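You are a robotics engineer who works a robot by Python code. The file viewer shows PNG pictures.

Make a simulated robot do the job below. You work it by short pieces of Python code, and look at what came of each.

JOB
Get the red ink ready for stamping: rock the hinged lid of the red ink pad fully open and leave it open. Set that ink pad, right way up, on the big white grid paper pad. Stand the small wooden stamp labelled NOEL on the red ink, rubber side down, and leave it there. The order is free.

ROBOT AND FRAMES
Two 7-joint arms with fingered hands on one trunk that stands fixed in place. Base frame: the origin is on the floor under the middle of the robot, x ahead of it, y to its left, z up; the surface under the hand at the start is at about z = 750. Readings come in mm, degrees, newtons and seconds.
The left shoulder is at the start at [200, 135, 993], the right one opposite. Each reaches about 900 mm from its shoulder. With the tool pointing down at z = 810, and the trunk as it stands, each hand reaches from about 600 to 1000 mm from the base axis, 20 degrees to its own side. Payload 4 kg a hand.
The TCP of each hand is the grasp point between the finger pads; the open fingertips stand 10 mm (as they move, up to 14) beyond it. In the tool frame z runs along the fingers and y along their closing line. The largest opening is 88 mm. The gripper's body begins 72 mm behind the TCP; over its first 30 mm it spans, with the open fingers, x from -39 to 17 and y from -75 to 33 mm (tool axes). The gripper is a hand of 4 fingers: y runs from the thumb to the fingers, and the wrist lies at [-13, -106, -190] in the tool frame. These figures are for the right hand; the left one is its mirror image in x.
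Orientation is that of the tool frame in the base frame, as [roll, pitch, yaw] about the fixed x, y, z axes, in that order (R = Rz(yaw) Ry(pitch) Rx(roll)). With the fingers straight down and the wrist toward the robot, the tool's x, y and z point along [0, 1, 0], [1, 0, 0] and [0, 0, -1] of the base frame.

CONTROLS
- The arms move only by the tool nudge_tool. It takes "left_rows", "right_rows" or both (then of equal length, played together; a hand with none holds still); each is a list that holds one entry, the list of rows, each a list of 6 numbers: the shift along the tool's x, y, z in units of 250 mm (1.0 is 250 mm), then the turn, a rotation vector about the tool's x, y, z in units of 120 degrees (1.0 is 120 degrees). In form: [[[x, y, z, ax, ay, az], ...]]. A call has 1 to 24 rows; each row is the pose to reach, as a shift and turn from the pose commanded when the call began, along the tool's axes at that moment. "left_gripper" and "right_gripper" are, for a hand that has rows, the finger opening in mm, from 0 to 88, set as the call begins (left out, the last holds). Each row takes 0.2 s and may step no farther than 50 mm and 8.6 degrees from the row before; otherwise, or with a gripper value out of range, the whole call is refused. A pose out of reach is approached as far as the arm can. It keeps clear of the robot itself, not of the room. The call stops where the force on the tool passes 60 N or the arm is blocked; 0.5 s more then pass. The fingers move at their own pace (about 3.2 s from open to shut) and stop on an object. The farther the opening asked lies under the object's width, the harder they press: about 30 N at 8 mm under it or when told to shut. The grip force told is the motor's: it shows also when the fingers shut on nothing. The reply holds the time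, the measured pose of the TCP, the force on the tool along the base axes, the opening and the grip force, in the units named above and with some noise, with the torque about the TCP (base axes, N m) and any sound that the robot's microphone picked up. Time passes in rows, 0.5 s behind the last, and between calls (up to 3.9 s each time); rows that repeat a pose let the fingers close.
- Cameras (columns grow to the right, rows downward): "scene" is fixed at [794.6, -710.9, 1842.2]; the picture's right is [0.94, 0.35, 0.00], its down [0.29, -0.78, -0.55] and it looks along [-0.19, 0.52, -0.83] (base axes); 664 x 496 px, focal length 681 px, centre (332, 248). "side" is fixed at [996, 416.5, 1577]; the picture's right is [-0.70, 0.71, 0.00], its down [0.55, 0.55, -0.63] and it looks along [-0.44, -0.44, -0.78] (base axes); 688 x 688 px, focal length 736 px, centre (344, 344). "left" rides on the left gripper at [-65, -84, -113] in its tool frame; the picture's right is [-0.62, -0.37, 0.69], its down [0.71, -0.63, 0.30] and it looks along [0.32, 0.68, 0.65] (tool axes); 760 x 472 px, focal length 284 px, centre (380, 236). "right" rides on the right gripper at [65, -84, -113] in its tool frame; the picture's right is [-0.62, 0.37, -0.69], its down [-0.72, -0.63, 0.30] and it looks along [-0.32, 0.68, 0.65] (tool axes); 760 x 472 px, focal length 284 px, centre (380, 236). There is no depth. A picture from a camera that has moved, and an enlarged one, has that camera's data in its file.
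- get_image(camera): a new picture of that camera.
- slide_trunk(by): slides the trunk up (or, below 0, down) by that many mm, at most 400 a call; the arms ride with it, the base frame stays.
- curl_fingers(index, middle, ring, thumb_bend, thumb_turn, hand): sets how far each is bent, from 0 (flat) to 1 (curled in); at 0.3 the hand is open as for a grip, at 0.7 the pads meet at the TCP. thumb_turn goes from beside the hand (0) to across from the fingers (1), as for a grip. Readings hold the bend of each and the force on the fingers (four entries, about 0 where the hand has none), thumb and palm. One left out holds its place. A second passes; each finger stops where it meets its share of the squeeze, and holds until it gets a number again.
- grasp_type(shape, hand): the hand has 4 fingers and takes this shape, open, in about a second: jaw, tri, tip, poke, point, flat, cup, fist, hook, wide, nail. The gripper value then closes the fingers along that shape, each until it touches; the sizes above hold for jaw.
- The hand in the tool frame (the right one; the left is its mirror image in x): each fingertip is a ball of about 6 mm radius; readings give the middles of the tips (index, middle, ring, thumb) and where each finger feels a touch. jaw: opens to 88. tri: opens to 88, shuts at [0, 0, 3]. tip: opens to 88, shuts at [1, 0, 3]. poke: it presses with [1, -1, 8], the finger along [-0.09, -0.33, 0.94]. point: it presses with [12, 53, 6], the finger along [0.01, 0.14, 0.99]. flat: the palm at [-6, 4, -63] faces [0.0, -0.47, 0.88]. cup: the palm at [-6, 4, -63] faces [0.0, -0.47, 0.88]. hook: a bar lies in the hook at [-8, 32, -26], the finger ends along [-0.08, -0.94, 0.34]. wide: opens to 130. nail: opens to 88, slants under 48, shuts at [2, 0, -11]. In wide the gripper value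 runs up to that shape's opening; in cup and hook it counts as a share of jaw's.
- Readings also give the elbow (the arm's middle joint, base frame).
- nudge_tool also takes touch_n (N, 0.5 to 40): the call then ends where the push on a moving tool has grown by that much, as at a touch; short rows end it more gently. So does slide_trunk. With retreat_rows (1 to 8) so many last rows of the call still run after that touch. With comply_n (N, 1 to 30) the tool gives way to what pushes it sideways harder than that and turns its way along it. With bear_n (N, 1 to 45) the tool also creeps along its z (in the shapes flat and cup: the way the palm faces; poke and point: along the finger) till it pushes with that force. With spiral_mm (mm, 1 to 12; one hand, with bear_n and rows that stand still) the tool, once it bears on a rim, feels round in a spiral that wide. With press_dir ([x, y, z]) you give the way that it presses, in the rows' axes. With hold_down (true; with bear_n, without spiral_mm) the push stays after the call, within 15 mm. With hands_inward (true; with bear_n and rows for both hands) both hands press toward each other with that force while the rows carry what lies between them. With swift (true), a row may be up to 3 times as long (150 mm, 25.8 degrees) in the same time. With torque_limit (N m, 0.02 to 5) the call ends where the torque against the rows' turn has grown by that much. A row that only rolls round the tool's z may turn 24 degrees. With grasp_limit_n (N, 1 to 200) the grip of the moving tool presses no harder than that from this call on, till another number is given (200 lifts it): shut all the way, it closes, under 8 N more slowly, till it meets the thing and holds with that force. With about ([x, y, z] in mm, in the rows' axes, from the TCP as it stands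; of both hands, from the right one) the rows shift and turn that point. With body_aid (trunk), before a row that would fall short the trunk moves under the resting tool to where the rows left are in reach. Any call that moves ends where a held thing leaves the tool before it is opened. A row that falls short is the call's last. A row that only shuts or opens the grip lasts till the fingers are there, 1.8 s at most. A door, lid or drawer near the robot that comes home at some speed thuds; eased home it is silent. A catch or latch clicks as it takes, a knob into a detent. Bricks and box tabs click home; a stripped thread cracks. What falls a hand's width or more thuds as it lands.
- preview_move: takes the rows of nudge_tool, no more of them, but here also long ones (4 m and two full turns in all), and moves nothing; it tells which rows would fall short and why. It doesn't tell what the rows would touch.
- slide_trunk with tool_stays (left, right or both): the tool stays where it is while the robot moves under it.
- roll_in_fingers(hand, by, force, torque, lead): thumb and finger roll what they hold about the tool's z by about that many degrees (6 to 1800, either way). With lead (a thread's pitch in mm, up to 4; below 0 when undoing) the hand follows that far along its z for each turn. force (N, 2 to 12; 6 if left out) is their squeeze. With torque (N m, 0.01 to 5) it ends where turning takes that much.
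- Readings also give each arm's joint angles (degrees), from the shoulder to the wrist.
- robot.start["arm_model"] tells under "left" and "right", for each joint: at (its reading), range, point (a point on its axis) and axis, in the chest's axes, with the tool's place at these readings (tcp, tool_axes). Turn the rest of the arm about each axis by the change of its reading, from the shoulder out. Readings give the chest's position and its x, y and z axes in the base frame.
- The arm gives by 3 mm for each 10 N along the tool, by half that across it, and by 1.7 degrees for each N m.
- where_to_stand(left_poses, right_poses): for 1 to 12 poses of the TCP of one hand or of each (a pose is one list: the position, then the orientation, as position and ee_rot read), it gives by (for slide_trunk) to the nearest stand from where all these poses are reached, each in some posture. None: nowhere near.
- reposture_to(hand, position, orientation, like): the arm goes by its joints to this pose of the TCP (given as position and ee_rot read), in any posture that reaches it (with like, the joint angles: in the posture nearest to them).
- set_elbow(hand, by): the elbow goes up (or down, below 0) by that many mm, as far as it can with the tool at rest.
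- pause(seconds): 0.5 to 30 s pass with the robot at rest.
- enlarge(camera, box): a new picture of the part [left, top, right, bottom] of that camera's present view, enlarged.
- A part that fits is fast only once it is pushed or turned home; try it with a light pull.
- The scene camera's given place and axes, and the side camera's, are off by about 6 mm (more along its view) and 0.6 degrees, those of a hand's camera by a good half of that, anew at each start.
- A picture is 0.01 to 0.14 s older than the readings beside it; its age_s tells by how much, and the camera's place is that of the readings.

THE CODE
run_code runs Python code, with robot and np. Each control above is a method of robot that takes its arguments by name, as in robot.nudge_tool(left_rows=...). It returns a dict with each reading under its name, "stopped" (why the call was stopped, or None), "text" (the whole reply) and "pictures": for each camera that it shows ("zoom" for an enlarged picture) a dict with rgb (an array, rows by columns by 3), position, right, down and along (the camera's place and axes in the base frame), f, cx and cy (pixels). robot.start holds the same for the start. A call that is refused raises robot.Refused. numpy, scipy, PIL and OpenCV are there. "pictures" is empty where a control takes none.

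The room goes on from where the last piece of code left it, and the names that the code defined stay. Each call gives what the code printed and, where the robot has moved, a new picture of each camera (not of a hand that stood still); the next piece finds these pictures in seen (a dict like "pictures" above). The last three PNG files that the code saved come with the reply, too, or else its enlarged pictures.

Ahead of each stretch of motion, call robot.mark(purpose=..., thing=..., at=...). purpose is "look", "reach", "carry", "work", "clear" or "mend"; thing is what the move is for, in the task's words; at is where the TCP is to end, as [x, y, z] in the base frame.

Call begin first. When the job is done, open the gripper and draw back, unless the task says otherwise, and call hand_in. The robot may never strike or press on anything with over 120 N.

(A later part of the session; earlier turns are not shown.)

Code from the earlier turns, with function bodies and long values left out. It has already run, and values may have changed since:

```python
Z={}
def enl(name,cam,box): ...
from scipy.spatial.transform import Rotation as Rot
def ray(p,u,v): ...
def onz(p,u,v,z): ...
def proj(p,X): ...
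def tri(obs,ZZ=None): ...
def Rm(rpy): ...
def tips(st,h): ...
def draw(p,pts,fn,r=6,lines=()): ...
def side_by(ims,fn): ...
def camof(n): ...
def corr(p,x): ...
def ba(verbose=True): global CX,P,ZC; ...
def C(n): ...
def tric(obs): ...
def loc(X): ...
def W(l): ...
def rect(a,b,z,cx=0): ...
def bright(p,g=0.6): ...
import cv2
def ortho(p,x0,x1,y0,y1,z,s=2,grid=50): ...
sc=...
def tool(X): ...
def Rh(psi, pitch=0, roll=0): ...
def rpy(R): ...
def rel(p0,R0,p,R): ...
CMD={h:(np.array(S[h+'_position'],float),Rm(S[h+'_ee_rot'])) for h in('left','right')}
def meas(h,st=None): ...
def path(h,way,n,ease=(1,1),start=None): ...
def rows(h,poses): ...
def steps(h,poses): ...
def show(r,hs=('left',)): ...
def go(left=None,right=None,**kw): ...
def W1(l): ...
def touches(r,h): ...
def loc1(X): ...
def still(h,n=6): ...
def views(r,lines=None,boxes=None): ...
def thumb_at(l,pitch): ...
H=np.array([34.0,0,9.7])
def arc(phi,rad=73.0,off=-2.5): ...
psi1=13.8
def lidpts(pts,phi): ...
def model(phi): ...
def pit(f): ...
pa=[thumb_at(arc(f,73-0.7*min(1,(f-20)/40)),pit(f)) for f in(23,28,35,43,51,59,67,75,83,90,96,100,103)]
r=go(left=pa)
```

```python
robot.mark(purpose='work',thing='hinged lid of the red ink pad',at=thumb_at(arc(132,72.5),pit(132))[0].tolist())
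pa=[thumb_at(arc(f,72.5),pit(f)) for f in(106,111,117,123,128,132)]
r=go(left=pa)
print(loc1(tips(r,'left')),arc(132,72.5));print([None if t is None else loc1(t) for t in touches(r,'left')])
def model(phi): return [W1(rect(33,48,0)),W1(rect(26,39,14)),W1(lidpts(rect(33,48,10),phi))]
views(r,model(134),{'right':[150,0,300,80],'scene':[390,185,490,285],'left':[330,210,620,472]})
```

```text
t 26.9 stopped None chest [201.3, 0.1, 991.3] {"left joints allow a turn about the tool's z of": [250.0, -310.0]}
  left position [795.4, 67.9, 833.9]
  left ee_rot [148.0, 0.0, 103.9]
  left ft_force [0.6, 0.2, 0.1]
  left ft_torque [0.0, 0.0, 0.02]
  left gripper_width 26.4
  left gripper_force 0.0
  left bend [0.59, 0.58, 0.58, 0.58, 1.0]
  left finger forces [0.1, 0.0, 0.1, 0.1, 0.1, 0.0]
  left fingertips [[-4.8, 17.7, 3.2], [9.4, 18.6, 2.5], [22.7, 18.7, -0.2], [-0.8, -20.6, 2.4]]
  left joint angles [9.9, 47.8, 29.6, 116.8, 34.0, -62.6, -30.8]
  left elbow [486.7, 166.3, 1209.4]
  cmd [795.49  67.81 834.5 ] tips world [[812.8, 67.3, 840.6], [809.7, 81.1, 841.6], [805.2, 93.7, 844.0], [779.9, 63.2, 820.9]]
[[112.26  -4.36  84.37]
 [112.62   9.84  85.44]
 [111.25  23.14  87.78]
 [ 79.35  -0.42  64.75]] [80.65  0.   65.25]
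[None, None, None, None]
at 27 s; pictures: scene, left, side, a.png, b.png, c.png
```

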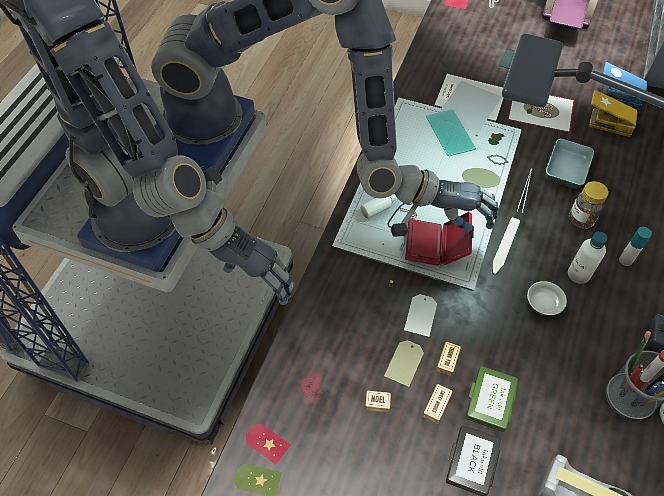

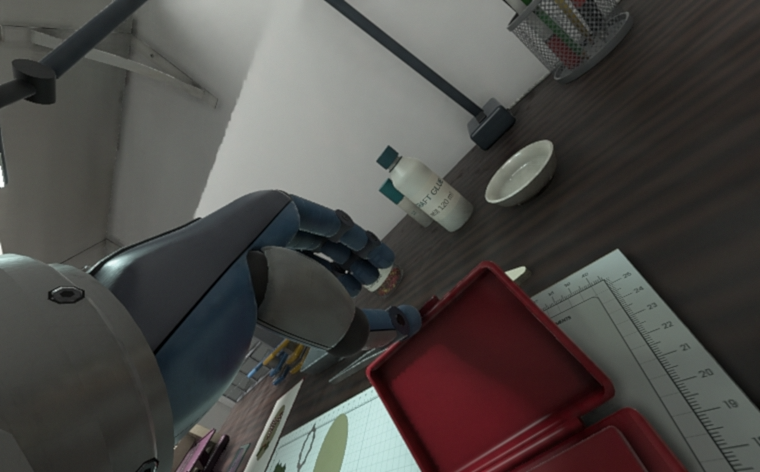

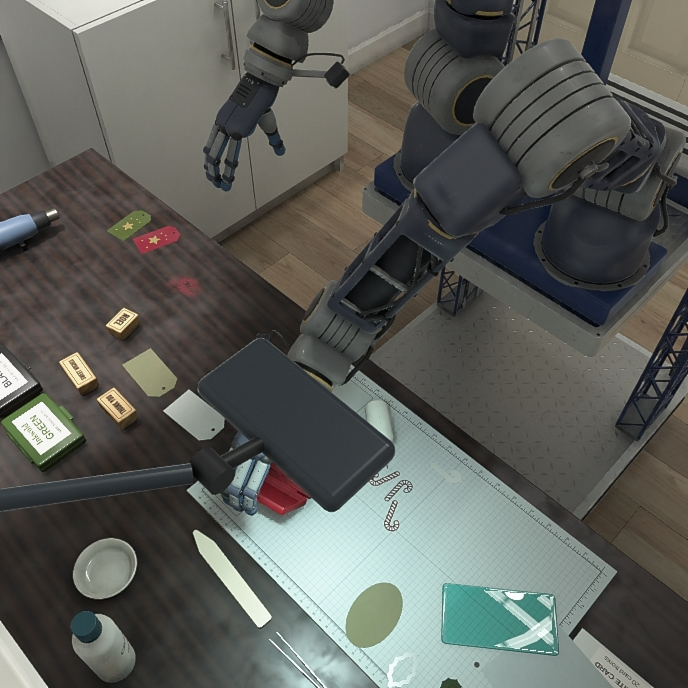

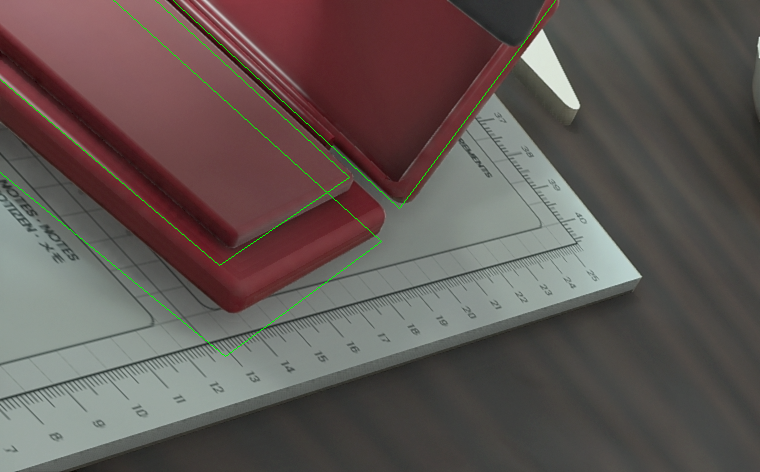

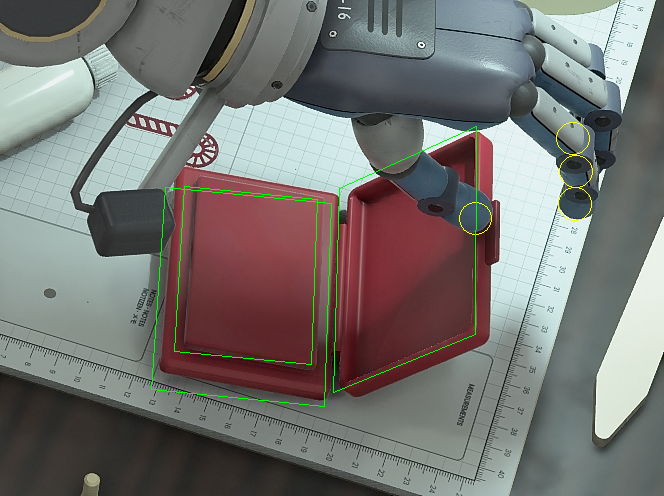

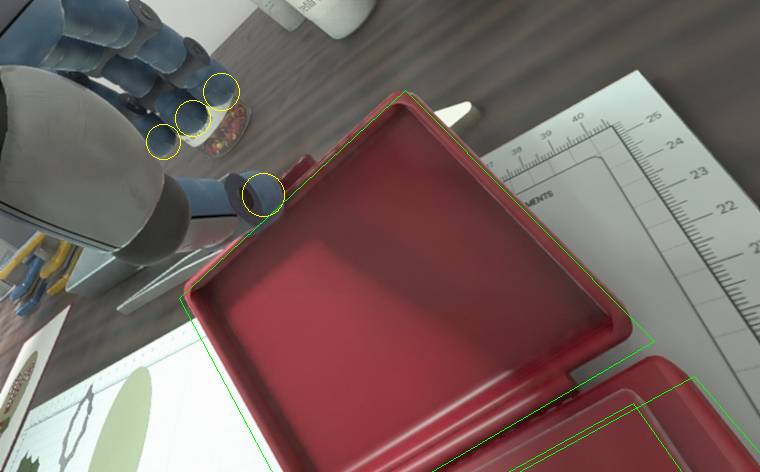

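```python
enl('r_w','right',[165,0,255,70]);enl('sc_w','scene',[398,200,482,272]);enl('si_w','side',[225,440,325,530])
for n,f in(('r_w','a.png'),('sc_w','b.png'),('si_w','c.png')): draw(bright(C(n),.7),[],f,lines=[])
for k,o in {'feltFR':{'r_v':(236,237),'sc_v':(186,342)},'feltBR':{'r_v':(352,176),'sc_v':(316,365),'l_v':(630,389)},'lidFRrim':{'sc_v':(477,343),'l_v':(402,92)},'lidFLrim':{'sc_v':(480,129),'l_v':(183,292)},'lidBRrim':{'sc_v':(338,388),'l_v':(632,330),'r_v':(400,199)}}.items():
    X,e=tric(o);l=loc1(X);print(k,l,e,np.degrees(np.arctan2(l[2]-H[2],H[0]-l[0])),np.hypot(l[2]-H[2],H[0]-l[0]))
```

```text
feltFR [-22.28 -38.55  20.22] [0.2, 0.2] 10.582800658378526 57.25397070434514
feltBR [ 27.75 -39.26  14.  ] [0.6, 0.4, 0.8] 34.51300104589998 7.581292035380699
lidFRrim [ 82.01 -48.33  56.18] [1.8, 1.8] 135.93156505648602 66.82229239285843
lidFLrim [82.02 46.5  58.11] [0.3, 0.3] 134.76831836398776 68.18693622174584
lidBRrim [ 36.91 -46.67  11.53] [0.3, 0.7, 0.5] 147.93105860767545 3.437349353064365
at 27 s; pictures: a.png, b.png, c.png
```

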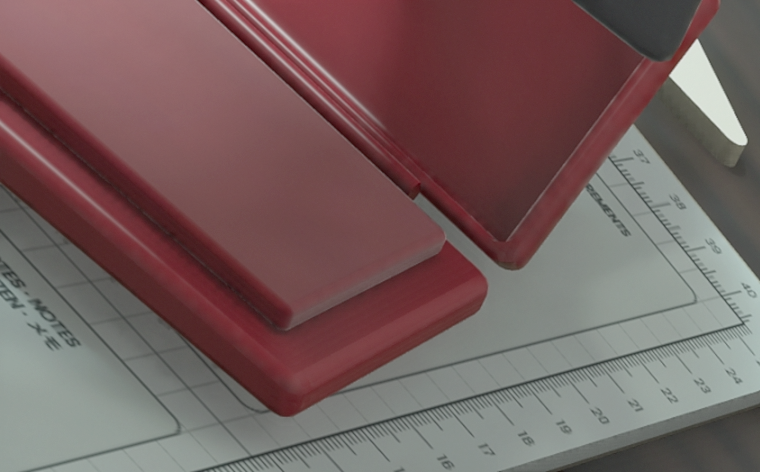

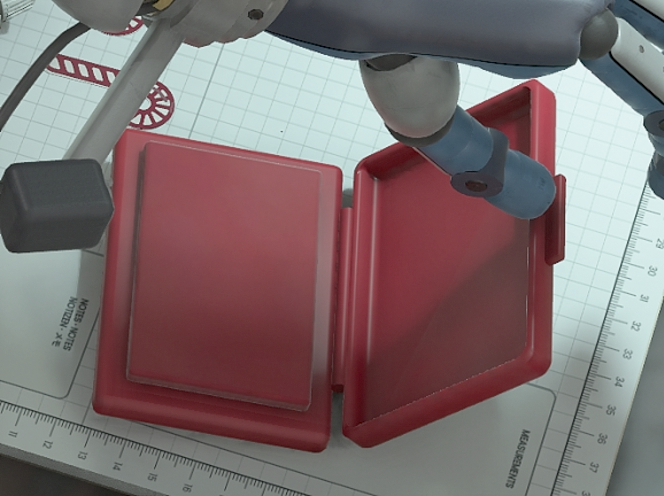

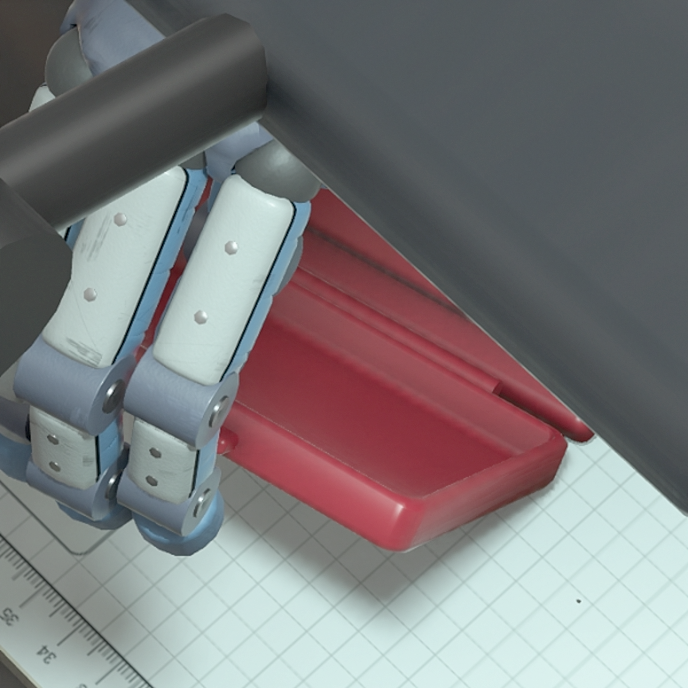

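```python
robot.mark(purpose='work',thing='hinged lid of the red ink pad',at=thumb_at(arc(132,70.3),pit(132))[0].tolist())
old=Z['r_w'],Z['sc_w']
pa=[thumb_at(arc(132,rad),pit(132)) for rad in(72,71.4,70.8,70.3)]
r=go(left=pa)
print(loc1(tips(r,'left')));print([None if t is None else loc1(t) for t in touches(r,'left')])
enl('r_w','right',[165,0,255,70]);enl('sc_w','scene',[398,200,482,272]);enl('l_v','left',[330,210,620,472])
for n,f in(('r_w','a.png'),('sc_w','b.png'),('l_v','c.png')): draw(bright(C(n),.7),[],f,lines=[])
```

```text
t 27.8 stopped None chest [201.2, 0.1, 991.3] {"left joints allow a turn about the tool's z of": [260.0, -310.0]}
  left position [793.3, 68.0, 833.9]
  left ee_rot [148.0, 0.1, 103.8]
  left ft_force [-1.0, 0.2, 0.0]
  left ft_torque [0.01, -0.01, -0.01]
  left gripper_width 26.4
  left gripper_force 0.0
  left bend [0.59, 0.58, 0.58, 0.58, 1.0]
  left finger forces [0.0, 0.1, 0.1, 0.0, 0.1, 0.1]
  left fingertips [[-4.8, 17.7, 3.2], [9.4, 18.6, 2.5], [22.7, 18.7, -0.2], [-0.8, -20.6, 2.4]]
  left joint angles [9.7, 47.9, 29.6, 116.9, 34.0, -63.0, -30.6]
  left elbow [488.5, 165.9, 1210.6]
  cmd [794.06  67.46 832.86] tips world [[810.7, 67.3, 840.6], [807.7, 81.2, 841.6], [803.2, 93.8, 843.9], [777.8, 63.3, 820.9]]
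[[110.23  -3.78  84.37]
 [110.62  10.42  85.42]
 [109.28  23.72  87.74]
 [ 77.33   0.18  64.75]]
[None, None, None, None]
at 28 s; pictures: scene, side, a.png, b.png, c.png
```

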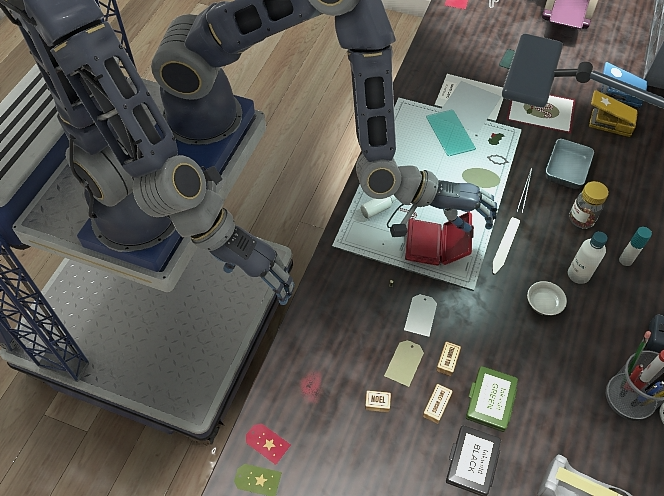

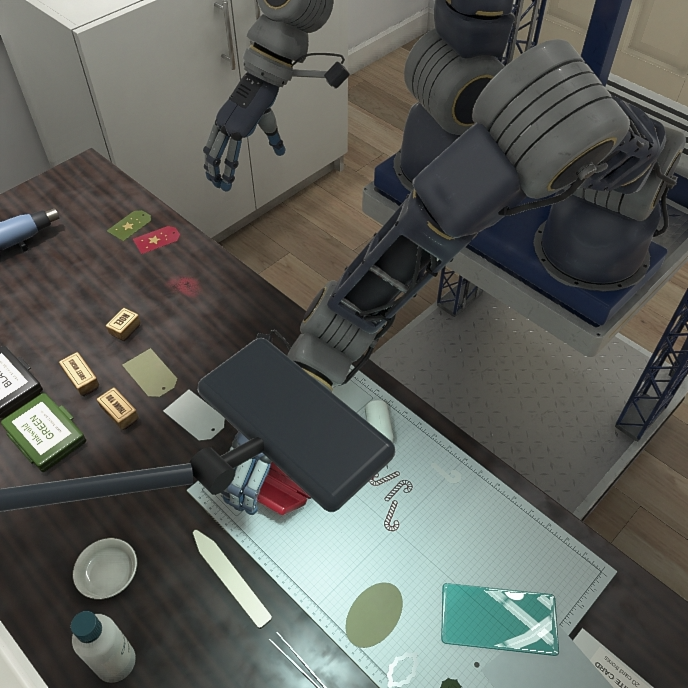

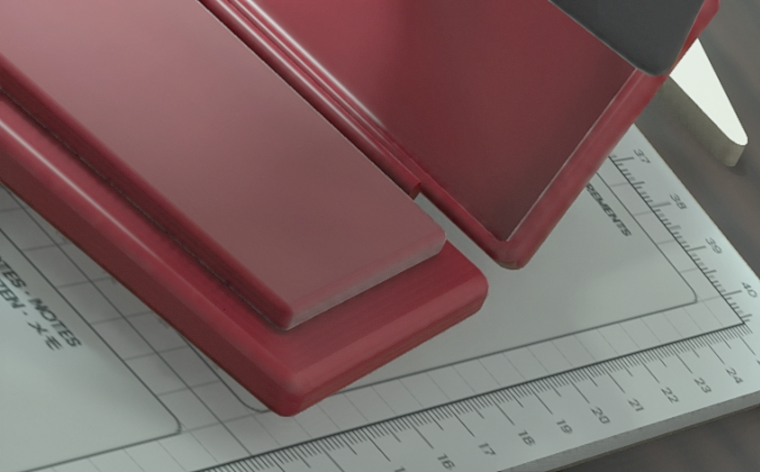

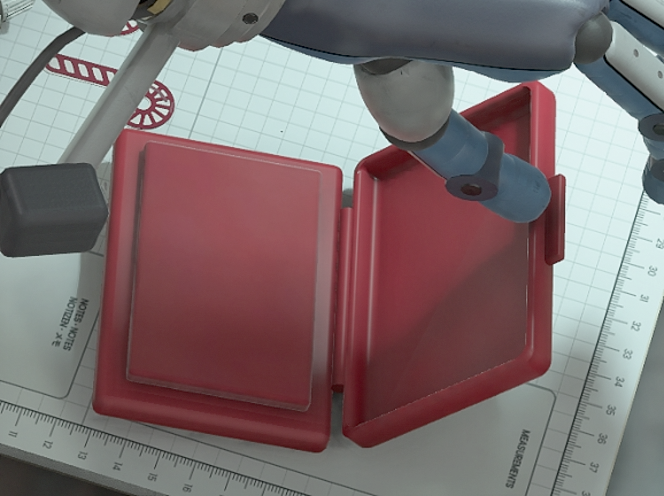

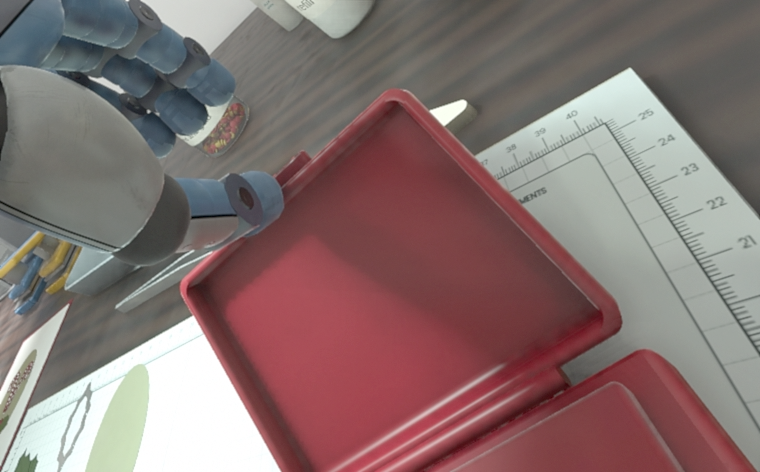

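```python
def shift(a,b,box):
    x0,y0,x1,y1=box
    A=cv2.GaussianBlur(a['rgb'][y0:y1,x0:x1,1].astype(np.float32),(0,0),1.5);B=cv2.GaussianBlur(b['rgb'][y0:y1,x0:x1,1].astype(np.float32),(0,0),1.5)
    M=np.eye(2,3,dtype=np.float32);cv2.findTransformECC(A,B,M,cv2.MOTION_TRANSLATION);return M[:,2]
print('r base front',shift(old[0],Z['r_w'],(240,370,340,430)),'back',shift(old[0],Z['r_w'],(440,230,540,330)),'ruler',shift(old[0],Z['r_w'],(560,300,740,400)))
print('sc base front',shift(old[1],Z['sc_w'],(85,370,150,425)),'lid',shift(old[1],Z['sc_w'],(510,330,565,390)),'ruler',shift(old[1],Z['sc_w'],(0,430,100,490)))
```

```text
r base front [ 0.33 -0.15] back [ 0.49 -0.43] ruler [ 0.35 -0.39]
sc base front [0.1  0.11] lid [-0.08 -0.23] ruler [-0.23  0.02]
at 28 s; pictures: none, as the robot has not moved
```

```python
robot.mark(purpose='clear',thing='hinged lid of the red ink pad',at=thumb_at(arc(114,76),pit(132))[0].tolist())
pa=[thumb_at(arc(f,rad),pit(132)) for f,rad in((130.5,70.4),(128.5,70.6),(126.5,70.8),(125,71),(123.5,71.3),(121.5,72),(118,73.5),(114,76))]
r=go(left=pa)
print(loc1(tips(r,'left')))
enl('r_w','right',[165,0,255,70]);enl('sc_w','scene',[398,200,482,272]);enl('l_v','left',[330,210,620,472])
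for n,f in(('r_w','a.png'),('sc_w','b.png'),('l_v','c.png')): draw(bright(C(n),.7),[],f,lines=[])
```

```text
t 29.8 stopped None chest [201.2, 0.1, 991.3] {"left joints allow a turn about the tool's z of": [260.0, -310.0]}
  left position [778.4, 64.0, 849.0]
  left ee_rot [148.0, 0.1, 103.8]
  left ft_force [0.0, 0.1, -0.6]
  left ft_torque [0.05, -0.02, 0.04]
  left gripper_width 26.4
  left gripper_force 0.0
  left bend [0.59, 0.58, 0.58, 0.58, 1.0]
  left finger forces [0.1, 0.0, 0.0, 0.1, 0.1, 0.0]
  left fingertips [[-4.8, 17.7, 3.2], [9.4, 18.6, 2.5], [22.7, 18.7, -0.2], [-0.8, -20.6, 2.4]]
  left joint angles [9.5, 44.6, 30.4, 120.3, 35.8, -63.4, -30.2]
  left elbow [475.1, 163.4, 1225.6]
  cmd [777.98  63.51 849.39] tips world [[795.8, 63.3, 855.7], [792.8, 77.2, 856.7], [788.3, 89.8, 859.0], [762.9, 59.3, 836.0]]
[[ 94.81  -4.11  99.47]
 [ 95.2   10.09 100.52]
 [ 93.85  23.39 102.84]
 [ 61.9   -0.15  79.85]]
at 30 s; pictures: scene, left, side, a.png, b.png, c.png
```

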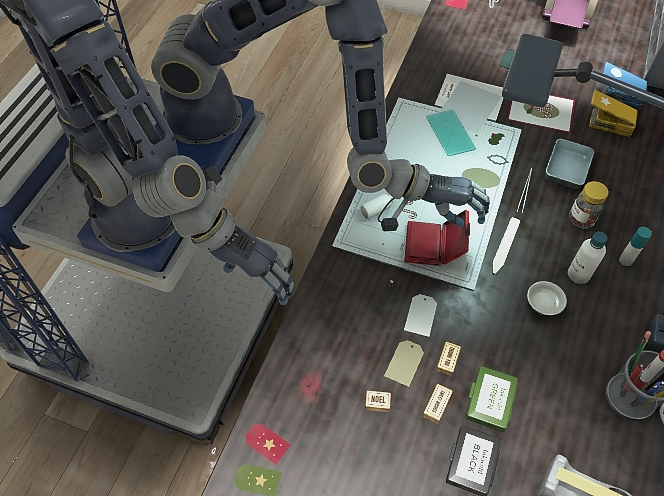

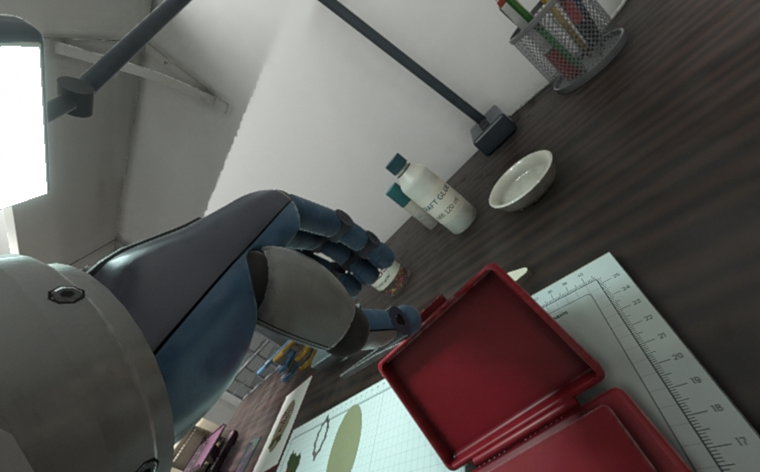

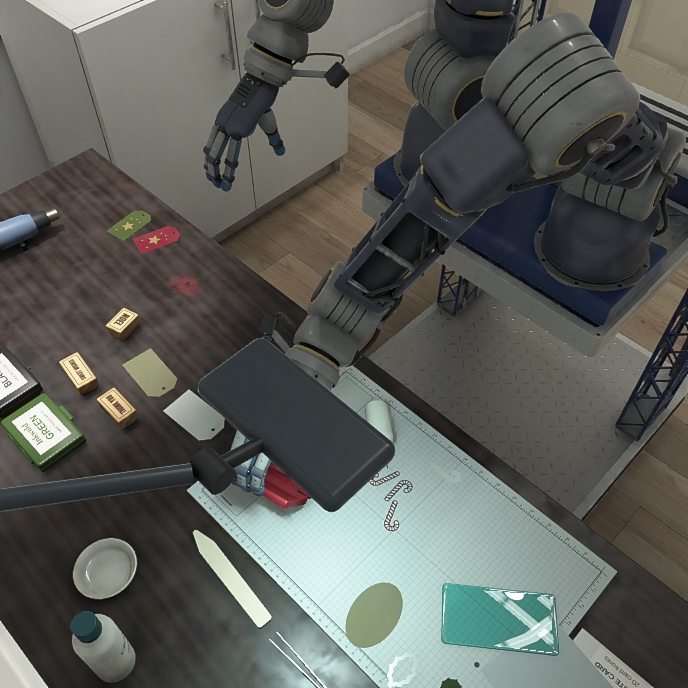

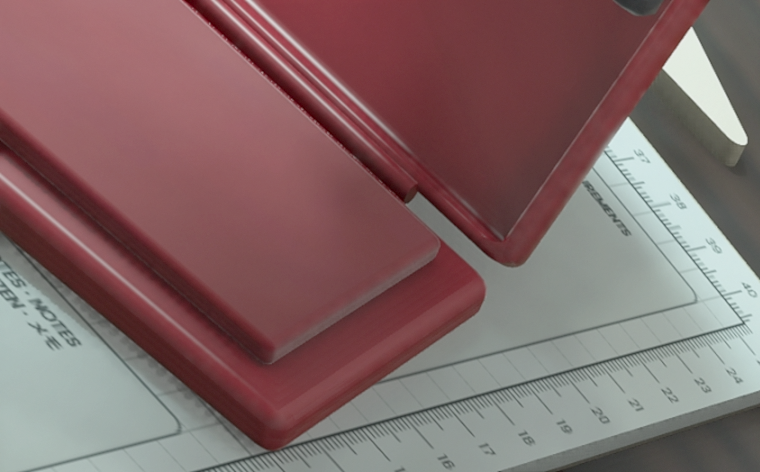

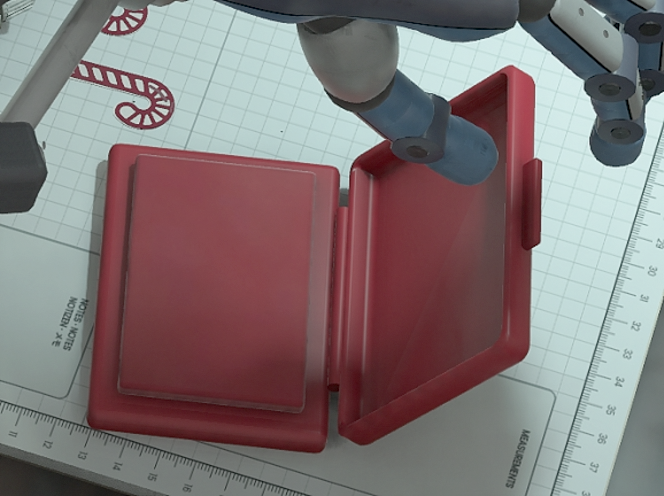

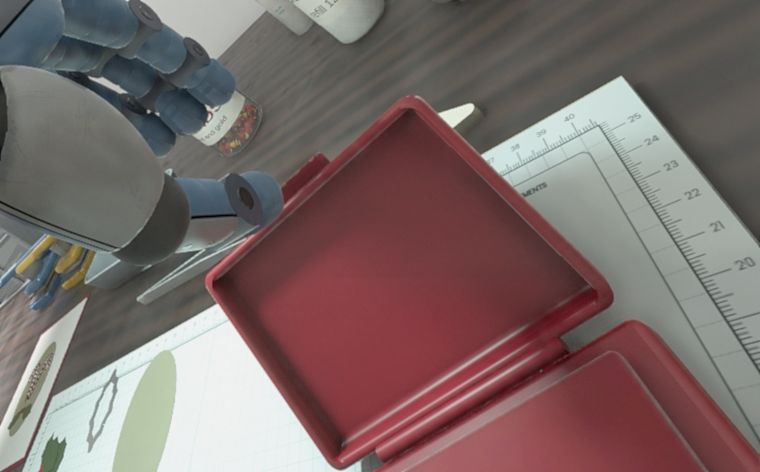

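```python
for k,o in {'lidFRrim':{'sc_v':(511,343),'l_v':(411,96)},'lidFLrim':{'sc_v':(511,65),'l_v':(205,281)},'lidBRrim':{'sc_v':(339,430),'l_v':(613,300),'r_w':(505,262)},'lidBLrim':{'sc_v':(351,160),'l_v':(336,469)}}.items():
    X,e=tric(o);l=loc1(X);print(k,l,e,np.degrees(np.arctan2(l[2]-9.5,35-l[0])))
felt=np.array([onz(C('sc_w'),*uv,756.2+13.5) for uv in((119,388),(303,406),(315,171),(135,153))]);print(loc1(felt),felt.mean(0))
SP=np.mean([s_[0] for s_ in sc],0);psis=14.4;Rs_=Rh(psis,0);print(SP)
CMD['right']=(np.array([500.85,-237.3,949.4]),CMD['right'][1])
pl=path('left',[(CMD['left'][0]+[-35,5,35],Rh(psi1,28)),([580,210,950],Rh(0,5))],12)
pr=path('right',[([690,-283,845],Rh(12,0)),([SP[0],SP[1],795],Rs_)],12)
print(steps('left',pl),steps('right',pr))
pv=robot.preview_move(left_rows=rows('left',pl),right_rows=rows('right',pr))['text'];print(pv)
if pv.startswith('every row'):
    robot.mark(purpose='reach',thing='small wooden stamp labelled NOEL',at=[float(SP[0]),float(SP[1]),768.])
    r=go(left=pl,right=pr,left_gripper=88,right_gripper=60)
    SR=Rot.from_euler('z',psis,degrees=True).as_matrix()
    def WS(l): return np.array([SP[0],SP[1],750.2])+np.asarray(l,float)@SR.T
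    def locs(X): return (X-np.array([SP[0],SP[1],750.2]))@SR
    print(locs(tips(r,'right')))
    enl('r_v','right',[270,190,480,400]);enl('sc_v','scene',[335,345,425,430]);enl('si_v','side',[65,250,175,360])
    for n,f in(('r_v','a.png'),('sc_v','b.png'),('si_v','c.png')): draw(bright(C(n),.8),tips(r,'right'),f,lines=[WS(rect(20,14,24))])
```

```text
lidFRrim [ 94.86 -45.06  50.16] [0.1, 0.1] 145.81118507326877
lidFLrim [96.57 72.21 53.35] [9.0, 9.0] 144.54138848709022
lidBRrim [ 42.11 -48.65   1.54] [9.2, 3.3, 5.9] -131.74867095550812
lidBLrim [39.11 51.49 13.56] [7.0, 7.0] 135.38492951209378
[[-24.31 -39.44  13.5 ]
 [ 25.96 -39.49  13.5 ]
 [ 26.9   40.37  13.5 ]
 [-23.98  40.75  13.5 ]] [703.7   45.52 769.7 ]
[ 723.13 -290.61  773.15]
(np.float64(32.567487152609445), np.float64(3.95139877306831)) (np.float64(32.225505448440636), np.float64(1.7648344259622302))
every row is in reach
left fingertips at the last pose, as now bent (base frame): [[598.0, 205.0, 948.0], [599.0, 219.0, 948.0], [599.0, 233.0, 951.0], [560.0, 210.0, 946.0]]
right fingertips at the last pose, as now bent (base frame): [[769.0, -274.0, 794.0], [773.0, -288.0, 793.0], [777.0, -301.0, 796.0], [674.0, -304.0, 795.0]]
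t 33.6 stopped None chest [201.3, 0.1, 992.1] {"left joints allow a turn about the tool's z of": [220.0, -10.0], "right joints allow a turn about the tool's z of": [360.0, -170.0]}
  left position [579.1, 209.5, 950.2]
  left ee_rot [174.7, -0.1, 90.0]
  left ft_force [-0.6, 0.9, 0.4]
  left ft_torque [0.0, 0.0, 0.01]
  left gripper_width 79.8
  left gripper_force 0.1
  left bend [0.31, 0.3, 0.3, 0.35, 0.97]
  left finger forces [0.0, 0.0, 0.0, 0.0, 0.1, 0.1]
  left fingertips [[-4.1, 49.5, 1.5], [9.4, 50.0, 2.1], [23.6, 51.0, -0.9], [0.1, -50.5, 1.2]]
  left joint angles [106.0, 10.7, 92.6, 140.2, -47.8, -1.1, 30.7]
  left elbow [217.5, 210.7, 1347.5]
  cmd [580. 210. 950.] tips world [[628.5, 205.4, 953.3], [629.1, 218.9, 952.7], [629.8, 233.1, 955.8], [528.9, 209.6, 944.3]]
  right position [722.3, -290.1, 796.3]
  right ee_rot [-180.0, -0.1, 104.3]
  right ft_force [0.5, 0.2, -0.4]
  right ft_torque [0.0, 0.02, 0.01]
  right gripper_width 62.1
  right gripper_force 0.2
  right bend [0.42, 0.43, 0.42, 0.42, 0.99]
  right finger forces [0.1, 0.0, 0.0, 0.1, 0.0, 0.1]
  right fingertips [[4.3, 36.1, 3.9], [-9.1, 36.0, 2.4], [-23.3, 37.4, -1.0], [0.1, -35.6, 3.0]]
  right joint angles [21.6, 41.1, -4.1, 107.3, 88.5, 24.7, -119.6]
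  right elbow [442.5, -233.3, 1237.9]
  cmd [ 723.13 -290.61  795.  ] tips world [[756.2, -277.0, 792.4], [759.4, -290.0, 793.9], [764.3, -303.4, 797.3], [687.8, -298.8, 793.3]]
[[ 35.43   4.95  42.21]
 [ 35.31  -8.45  43.68]
 [ 36.68 -22.66  47.06]
 [-36.28   0.87  43.1 ]]
at 36 s; pictures: scene, right, left, side, a.png, b.png, c.png
```

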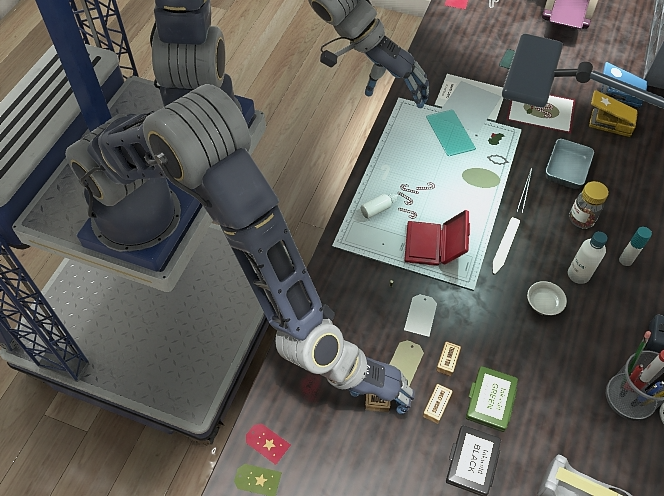

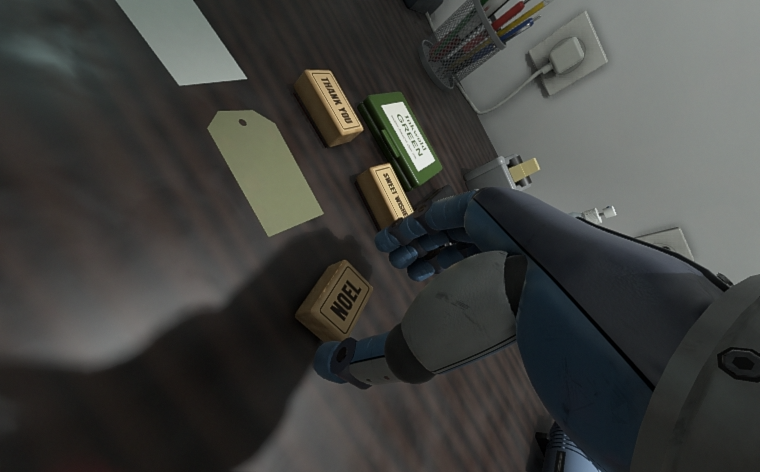

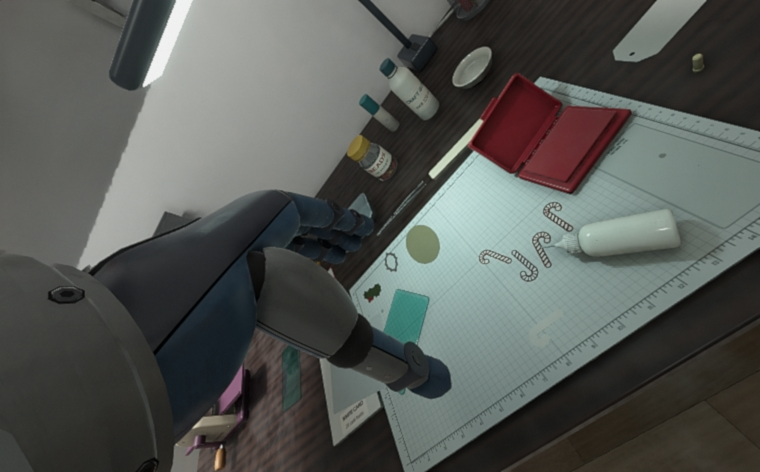

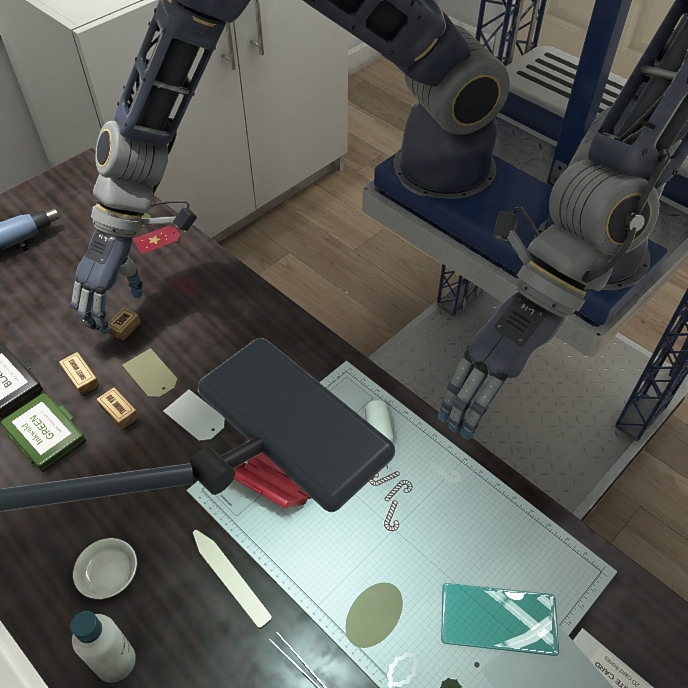

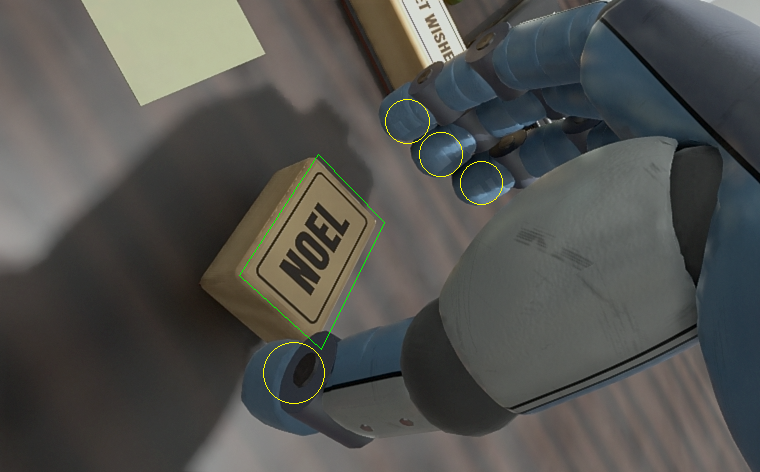

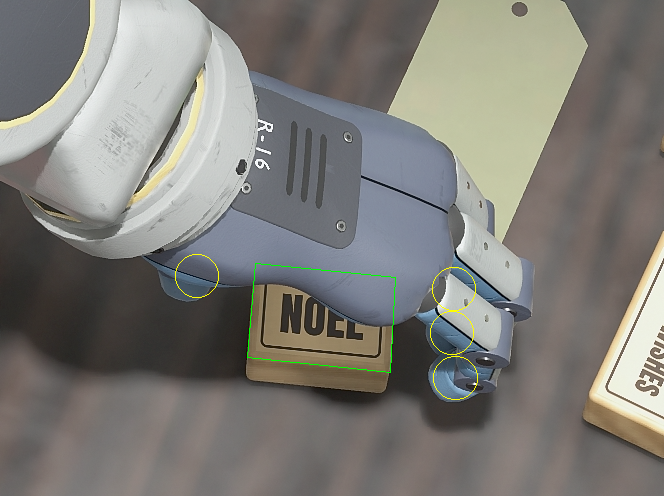

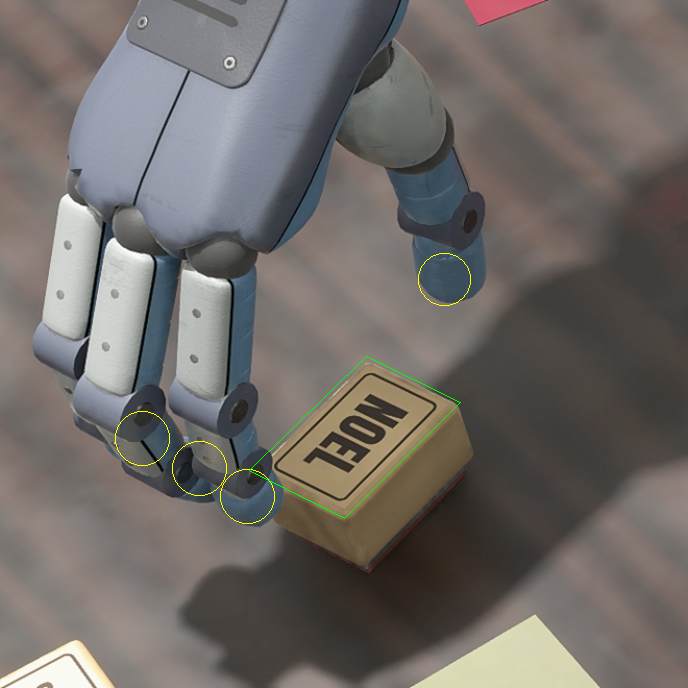

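```python
for k,o in {'lidFRrim':{'sc_w':(511,343),'l_v':(411,96)},'lidFLrim':{'sc_w':(511,65),'l_v':(205,281)},'lidBRrim':{'sc_w':(339,430),'l_v':(613,300),'r_w':(505,262)},'lidBLrim':{'sc_w':(351,160),'l_v':(336,469)}}.items():
    X,e=tric(o);l=loc1(X);print(k,l,e,np.degrees(np.arctan2(l[2]-9.5,35-l[0])))
Z['sc_open']=Z['sc_w']
robot.mark(purpose='reach',thing='small wooden stamp labelled NOEL',at=WS([0,0.5,18]).tolist())
r=go(right=path('right',[(WS([0,0.5,18]),Rs_)],4))
r=go(right=[CMD['right']]*6,right_gripper=31,grasp_limit_n=8)
print(locs(tips(r,'right')));print([None if t is None else locs(t) for t in touches(r,'right')])
enl('r_v','right',[270,190,480,400]);enl('sc_v','scene',[335,345,425,430]);enl('si_v','side',[65,250,175,360])
for n,f in(('r_v','a.png'),('sc_v','b.png'),('si_v','c.png')): draw(bright(C(n),.8),tips(r,'right'),f,lines=[WS(rect(20,14,24))])
```

```text
lidFRrim [ 74.05 -47.75  63.55] [0.9, 0.9] 125.84758628065696
lidFLrim [73.89 44.08 64.11] [0.8, 0.8] 125.45829203768768
lidBRrim [ 35.82 -46.69  12.69] [0.9, 0.8, 0.8] 104.33320372673208
lidBLrim [36.94 43.39 14.23] [1.2, 1.2] 112.30686567411334
t 37.8 stopped None chest [201.3, 0.1, 992.0] {"right joints allow a turn about the tool's z of": [360.0, -170.0]}
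  right position [722.0, -290.1, 768.4]
  right ee_rot [-180.0, -0.2, 104.3]
  right ft_force [1.1, 0.1, 0.6]
  right ft_torque [-0.03, -0.01, 0.01]
  right gripper_width 62.1
  right gripper_force 0.0
  right bend [0.42, 0.43, 0.42, 0.42, 0.99]
  right finger forces [0.0, 0.1, 0.0, 0.1, 0.0, 0.0]
  right fingertips [[4.3, 36.1, 3.9], [-9.1, 36.0, 2.4], [-23.3, 37.4, -1.0], [0.1, -35.6, 3.0]]
  right joint angles [22.5, 44.6, -2.9, 106.9, 95.1, 24.3, -127.2]
  right elbow [456.4, -242.1, 1223.1]
  cmd [ 723.01 -290.13  768.2 ] tips world [[755.9, -277.0, 764.5], [759.1, -290.0, 766.0], [764.0, -303.4, 769.3], [687.5, -298.8, 765.4]]
t 40.2 stopped None chest [201.3, 0.1, 992.0] {'left_mean force': [0.04, 0.04, 0.15], 'right_mean force': [0.0, -0.05, 0.15], 'right_touch': [[5.2, 19.7, 2.4], [-9.4, 17.5, 2.9], None, [-0.4, -21.3, 1.5]], "right joints allow a turn about the tool's z of": [360.0, -170.0]}
  right position [722.0, -290.1, 768.7]
  right ee_rot [-180.0, -0.2, 104.3]
  right ft_force [0.9, -0.1, 0.4]
  right ft_torque [-0.01, -0.01, 0.01]
  right gripper_width 35.0
  right gripper_force 8.1
  right bend [0.55, 0.55, 0.61, 0.54, 1.0]
  right finger forces [4.1, 3.4, 0.0, 0.0, 7.5, 0.0]
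  right fingertips [[4.4, 23.5, 3.1], [-8.6, 22.3, 2.4], [-22.5, 17.1, -0.5], [1.3, -25.8, 2.7]]
  right joint angles [22.6, 44.5, -2.9, 106.9, 95.1, 24.3, -127.2]
  right elbow [456.4, -242.1, 1223.1]
  cmd [ 723.01 -290.13  768.2 ] tips world [[743.7, -280.0, 765.6], [745.7, -292.9, 766.3], [744.1, -307.7, 769.1], [696.7, -295.2, 766.0]]
[[ 22.54   5.15  15.42]
 [ 21.32  -7.85  16.07]
 [ 16.09 -21.75  18.92]
 [-26.76   2.13  15.8 ]]
[array([18.74,  5.95, 16.12]), array([16.52, -8.64, 15.57]), None, array([-22.27,   0.42,  17.  ])]
at 42 s; pictures: scene, right, side, a.png, b.png, c.png
```

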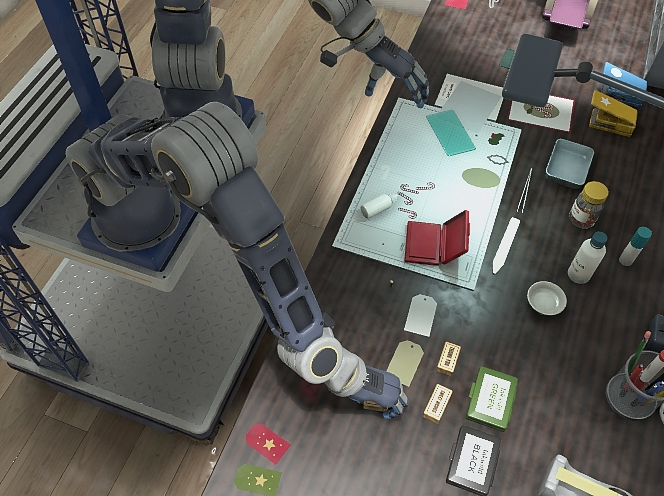

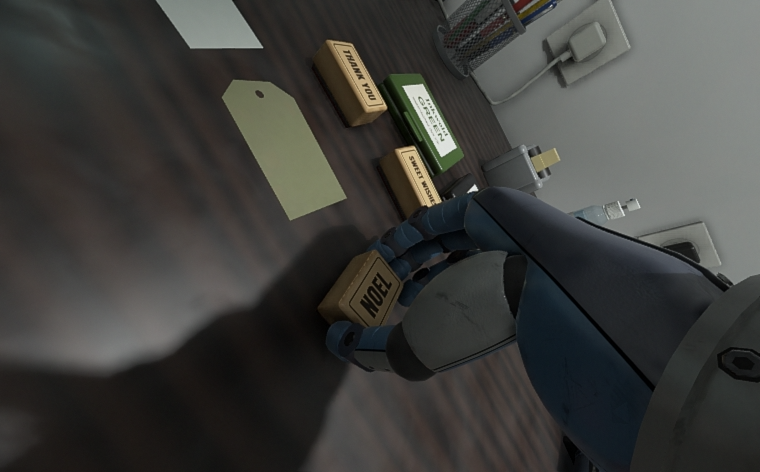

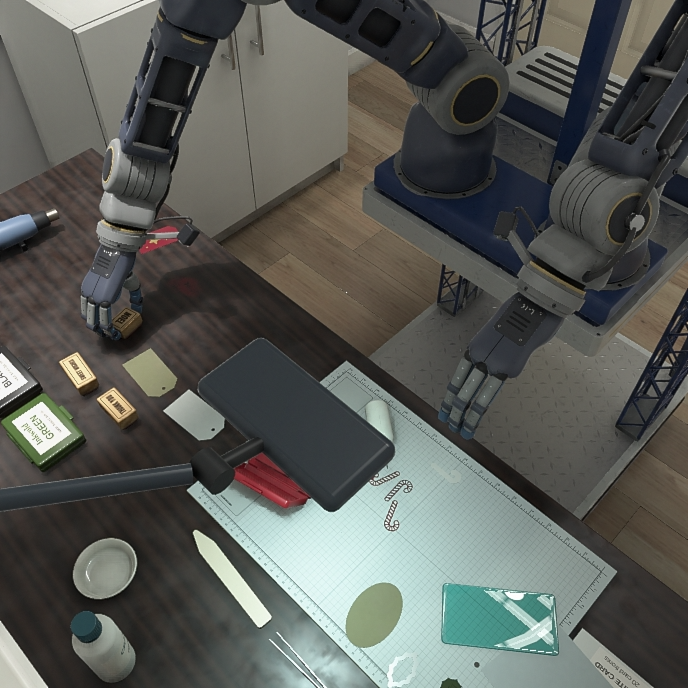

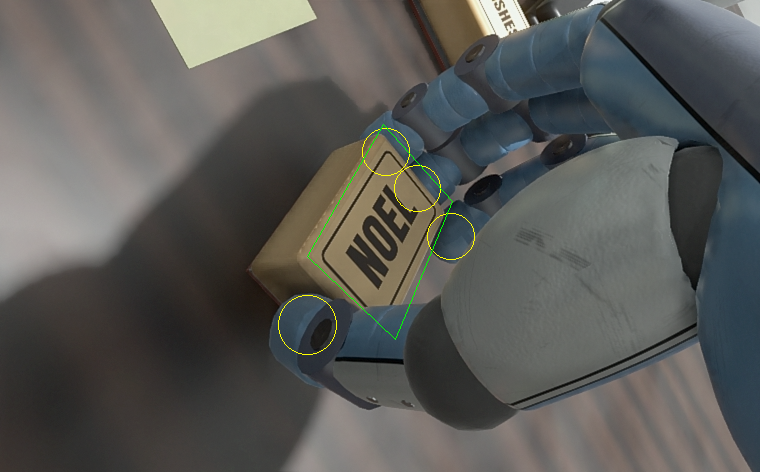

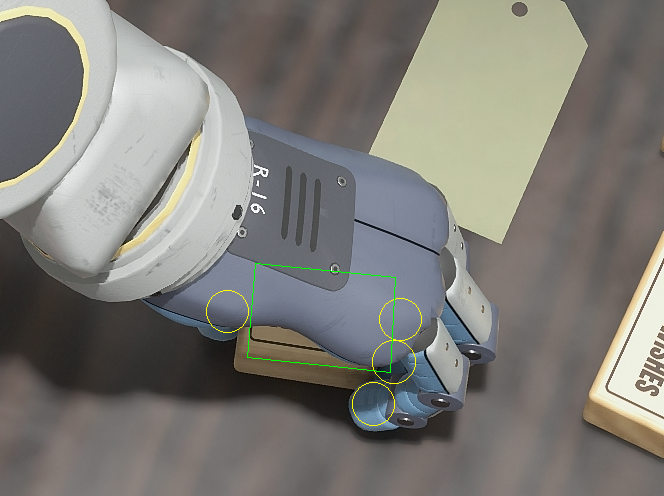

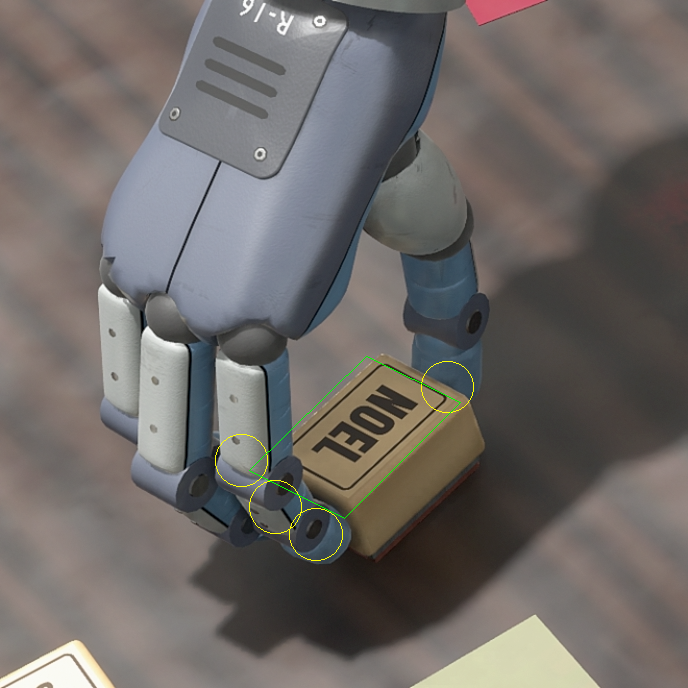

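```python
FC=loc1(felt.mean(0));Rq=Rh(psi1,0)
def tq(z): return W1([FC[0]+2.5,FC[1],z])
robot.mark(purpose='carry',thing='small wooden stamp labelled NOEL',at=tq(31.8).tolist())
p,R=CMD['right']
pr=path('right',[(p+[0,3,25],R),([712,-120,832],Rq),(tq(64)+[0,-4,0],Rq),(tq(43),Rq)],16)
print(steps('right',pr));pv=robot.preview_move(right_rows=rows('right',pr))['text'];print(pv)
if pv.startswith('every row'):
    r=go(right=pr)
    print([None if t is None else loc1(t) for t in touches(r,'right')])
    enl('r_v','right',[220,150,500,420]);enl('sc_v','scene',[390,190,485,280]);enl('l_v2','left',[460,50,660,210])
    for n,f in(('r_v','a.png'),('sc_v','b.png'),('l_v2','c.png')): draw(bright(C(n),.8),[],f,lines=[W1(rect(20,14,13.5,FC[0])),W1(rect(20,14,49,FC[0]))])
```

```text
(np.float64(41.226209942368186), np.float64(0.1612491405954838))
every row is in reach
right fingertips at the last pose, as now bent (base frame): [[725.0, 55.0, 797.0], [729.0, 42.0, 797.0], [727.0, 27.0, 800.0], [680.0, 39.0, 797.0]]
t 47.2 stopped None chest [201.3, 0.5, 992.1] {'right_touch': [[4.9, 18.9, 2.7], [-9.5, 17.7, 2.9], None, [-0.2, -21.7, 1.9]], "right joints allow a turn about the tool's z of": [330.0, -210.0]}
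  right position [705.8, 46.2, 800.0]
  right ee_rot [-180.0, -0.1, 103.8]
  right ft_force [0.2, 0.4, -0.1]
  right ft_torque [-0.02, 0.03, -0.04]
  right gripper_width 34.5
  right gripper_force 8.4
  right bend [0.55, 0.55, 0.61, 0.55, 1.0]
  right finger forces [3.7, 3.5, 0.1, 0.0, 7.2, 0.0]
  right fingertips [[3.9, 23.4, 2.9], [-8.6, 22.3, 2.4], [-22.5, 17.1, -0.5], [0.0, -25.2, 2.3]]
  right joint angles [-36.7, 39.5, -21.8, 115.0, 141.7, 12.2, -129.5]
  right elbow [413.5, 5.4, 1250.7]
  cmd [706.12  46.11 799.2 ] tips world [[727.6, 55.6, 797.1], [729.5, 43.2, 797.6], [727.8, 28.4, 800.5], [681.3, 40.2, 797.7]]
[array([22.25,  5.61, 41.11]), array([21.05, -8.79, 40.88]), None, array([-18.35,   0.51,  41.9 ])]
at 49 s; pictures: scene, right, side, a.png, b.png, c.png
```

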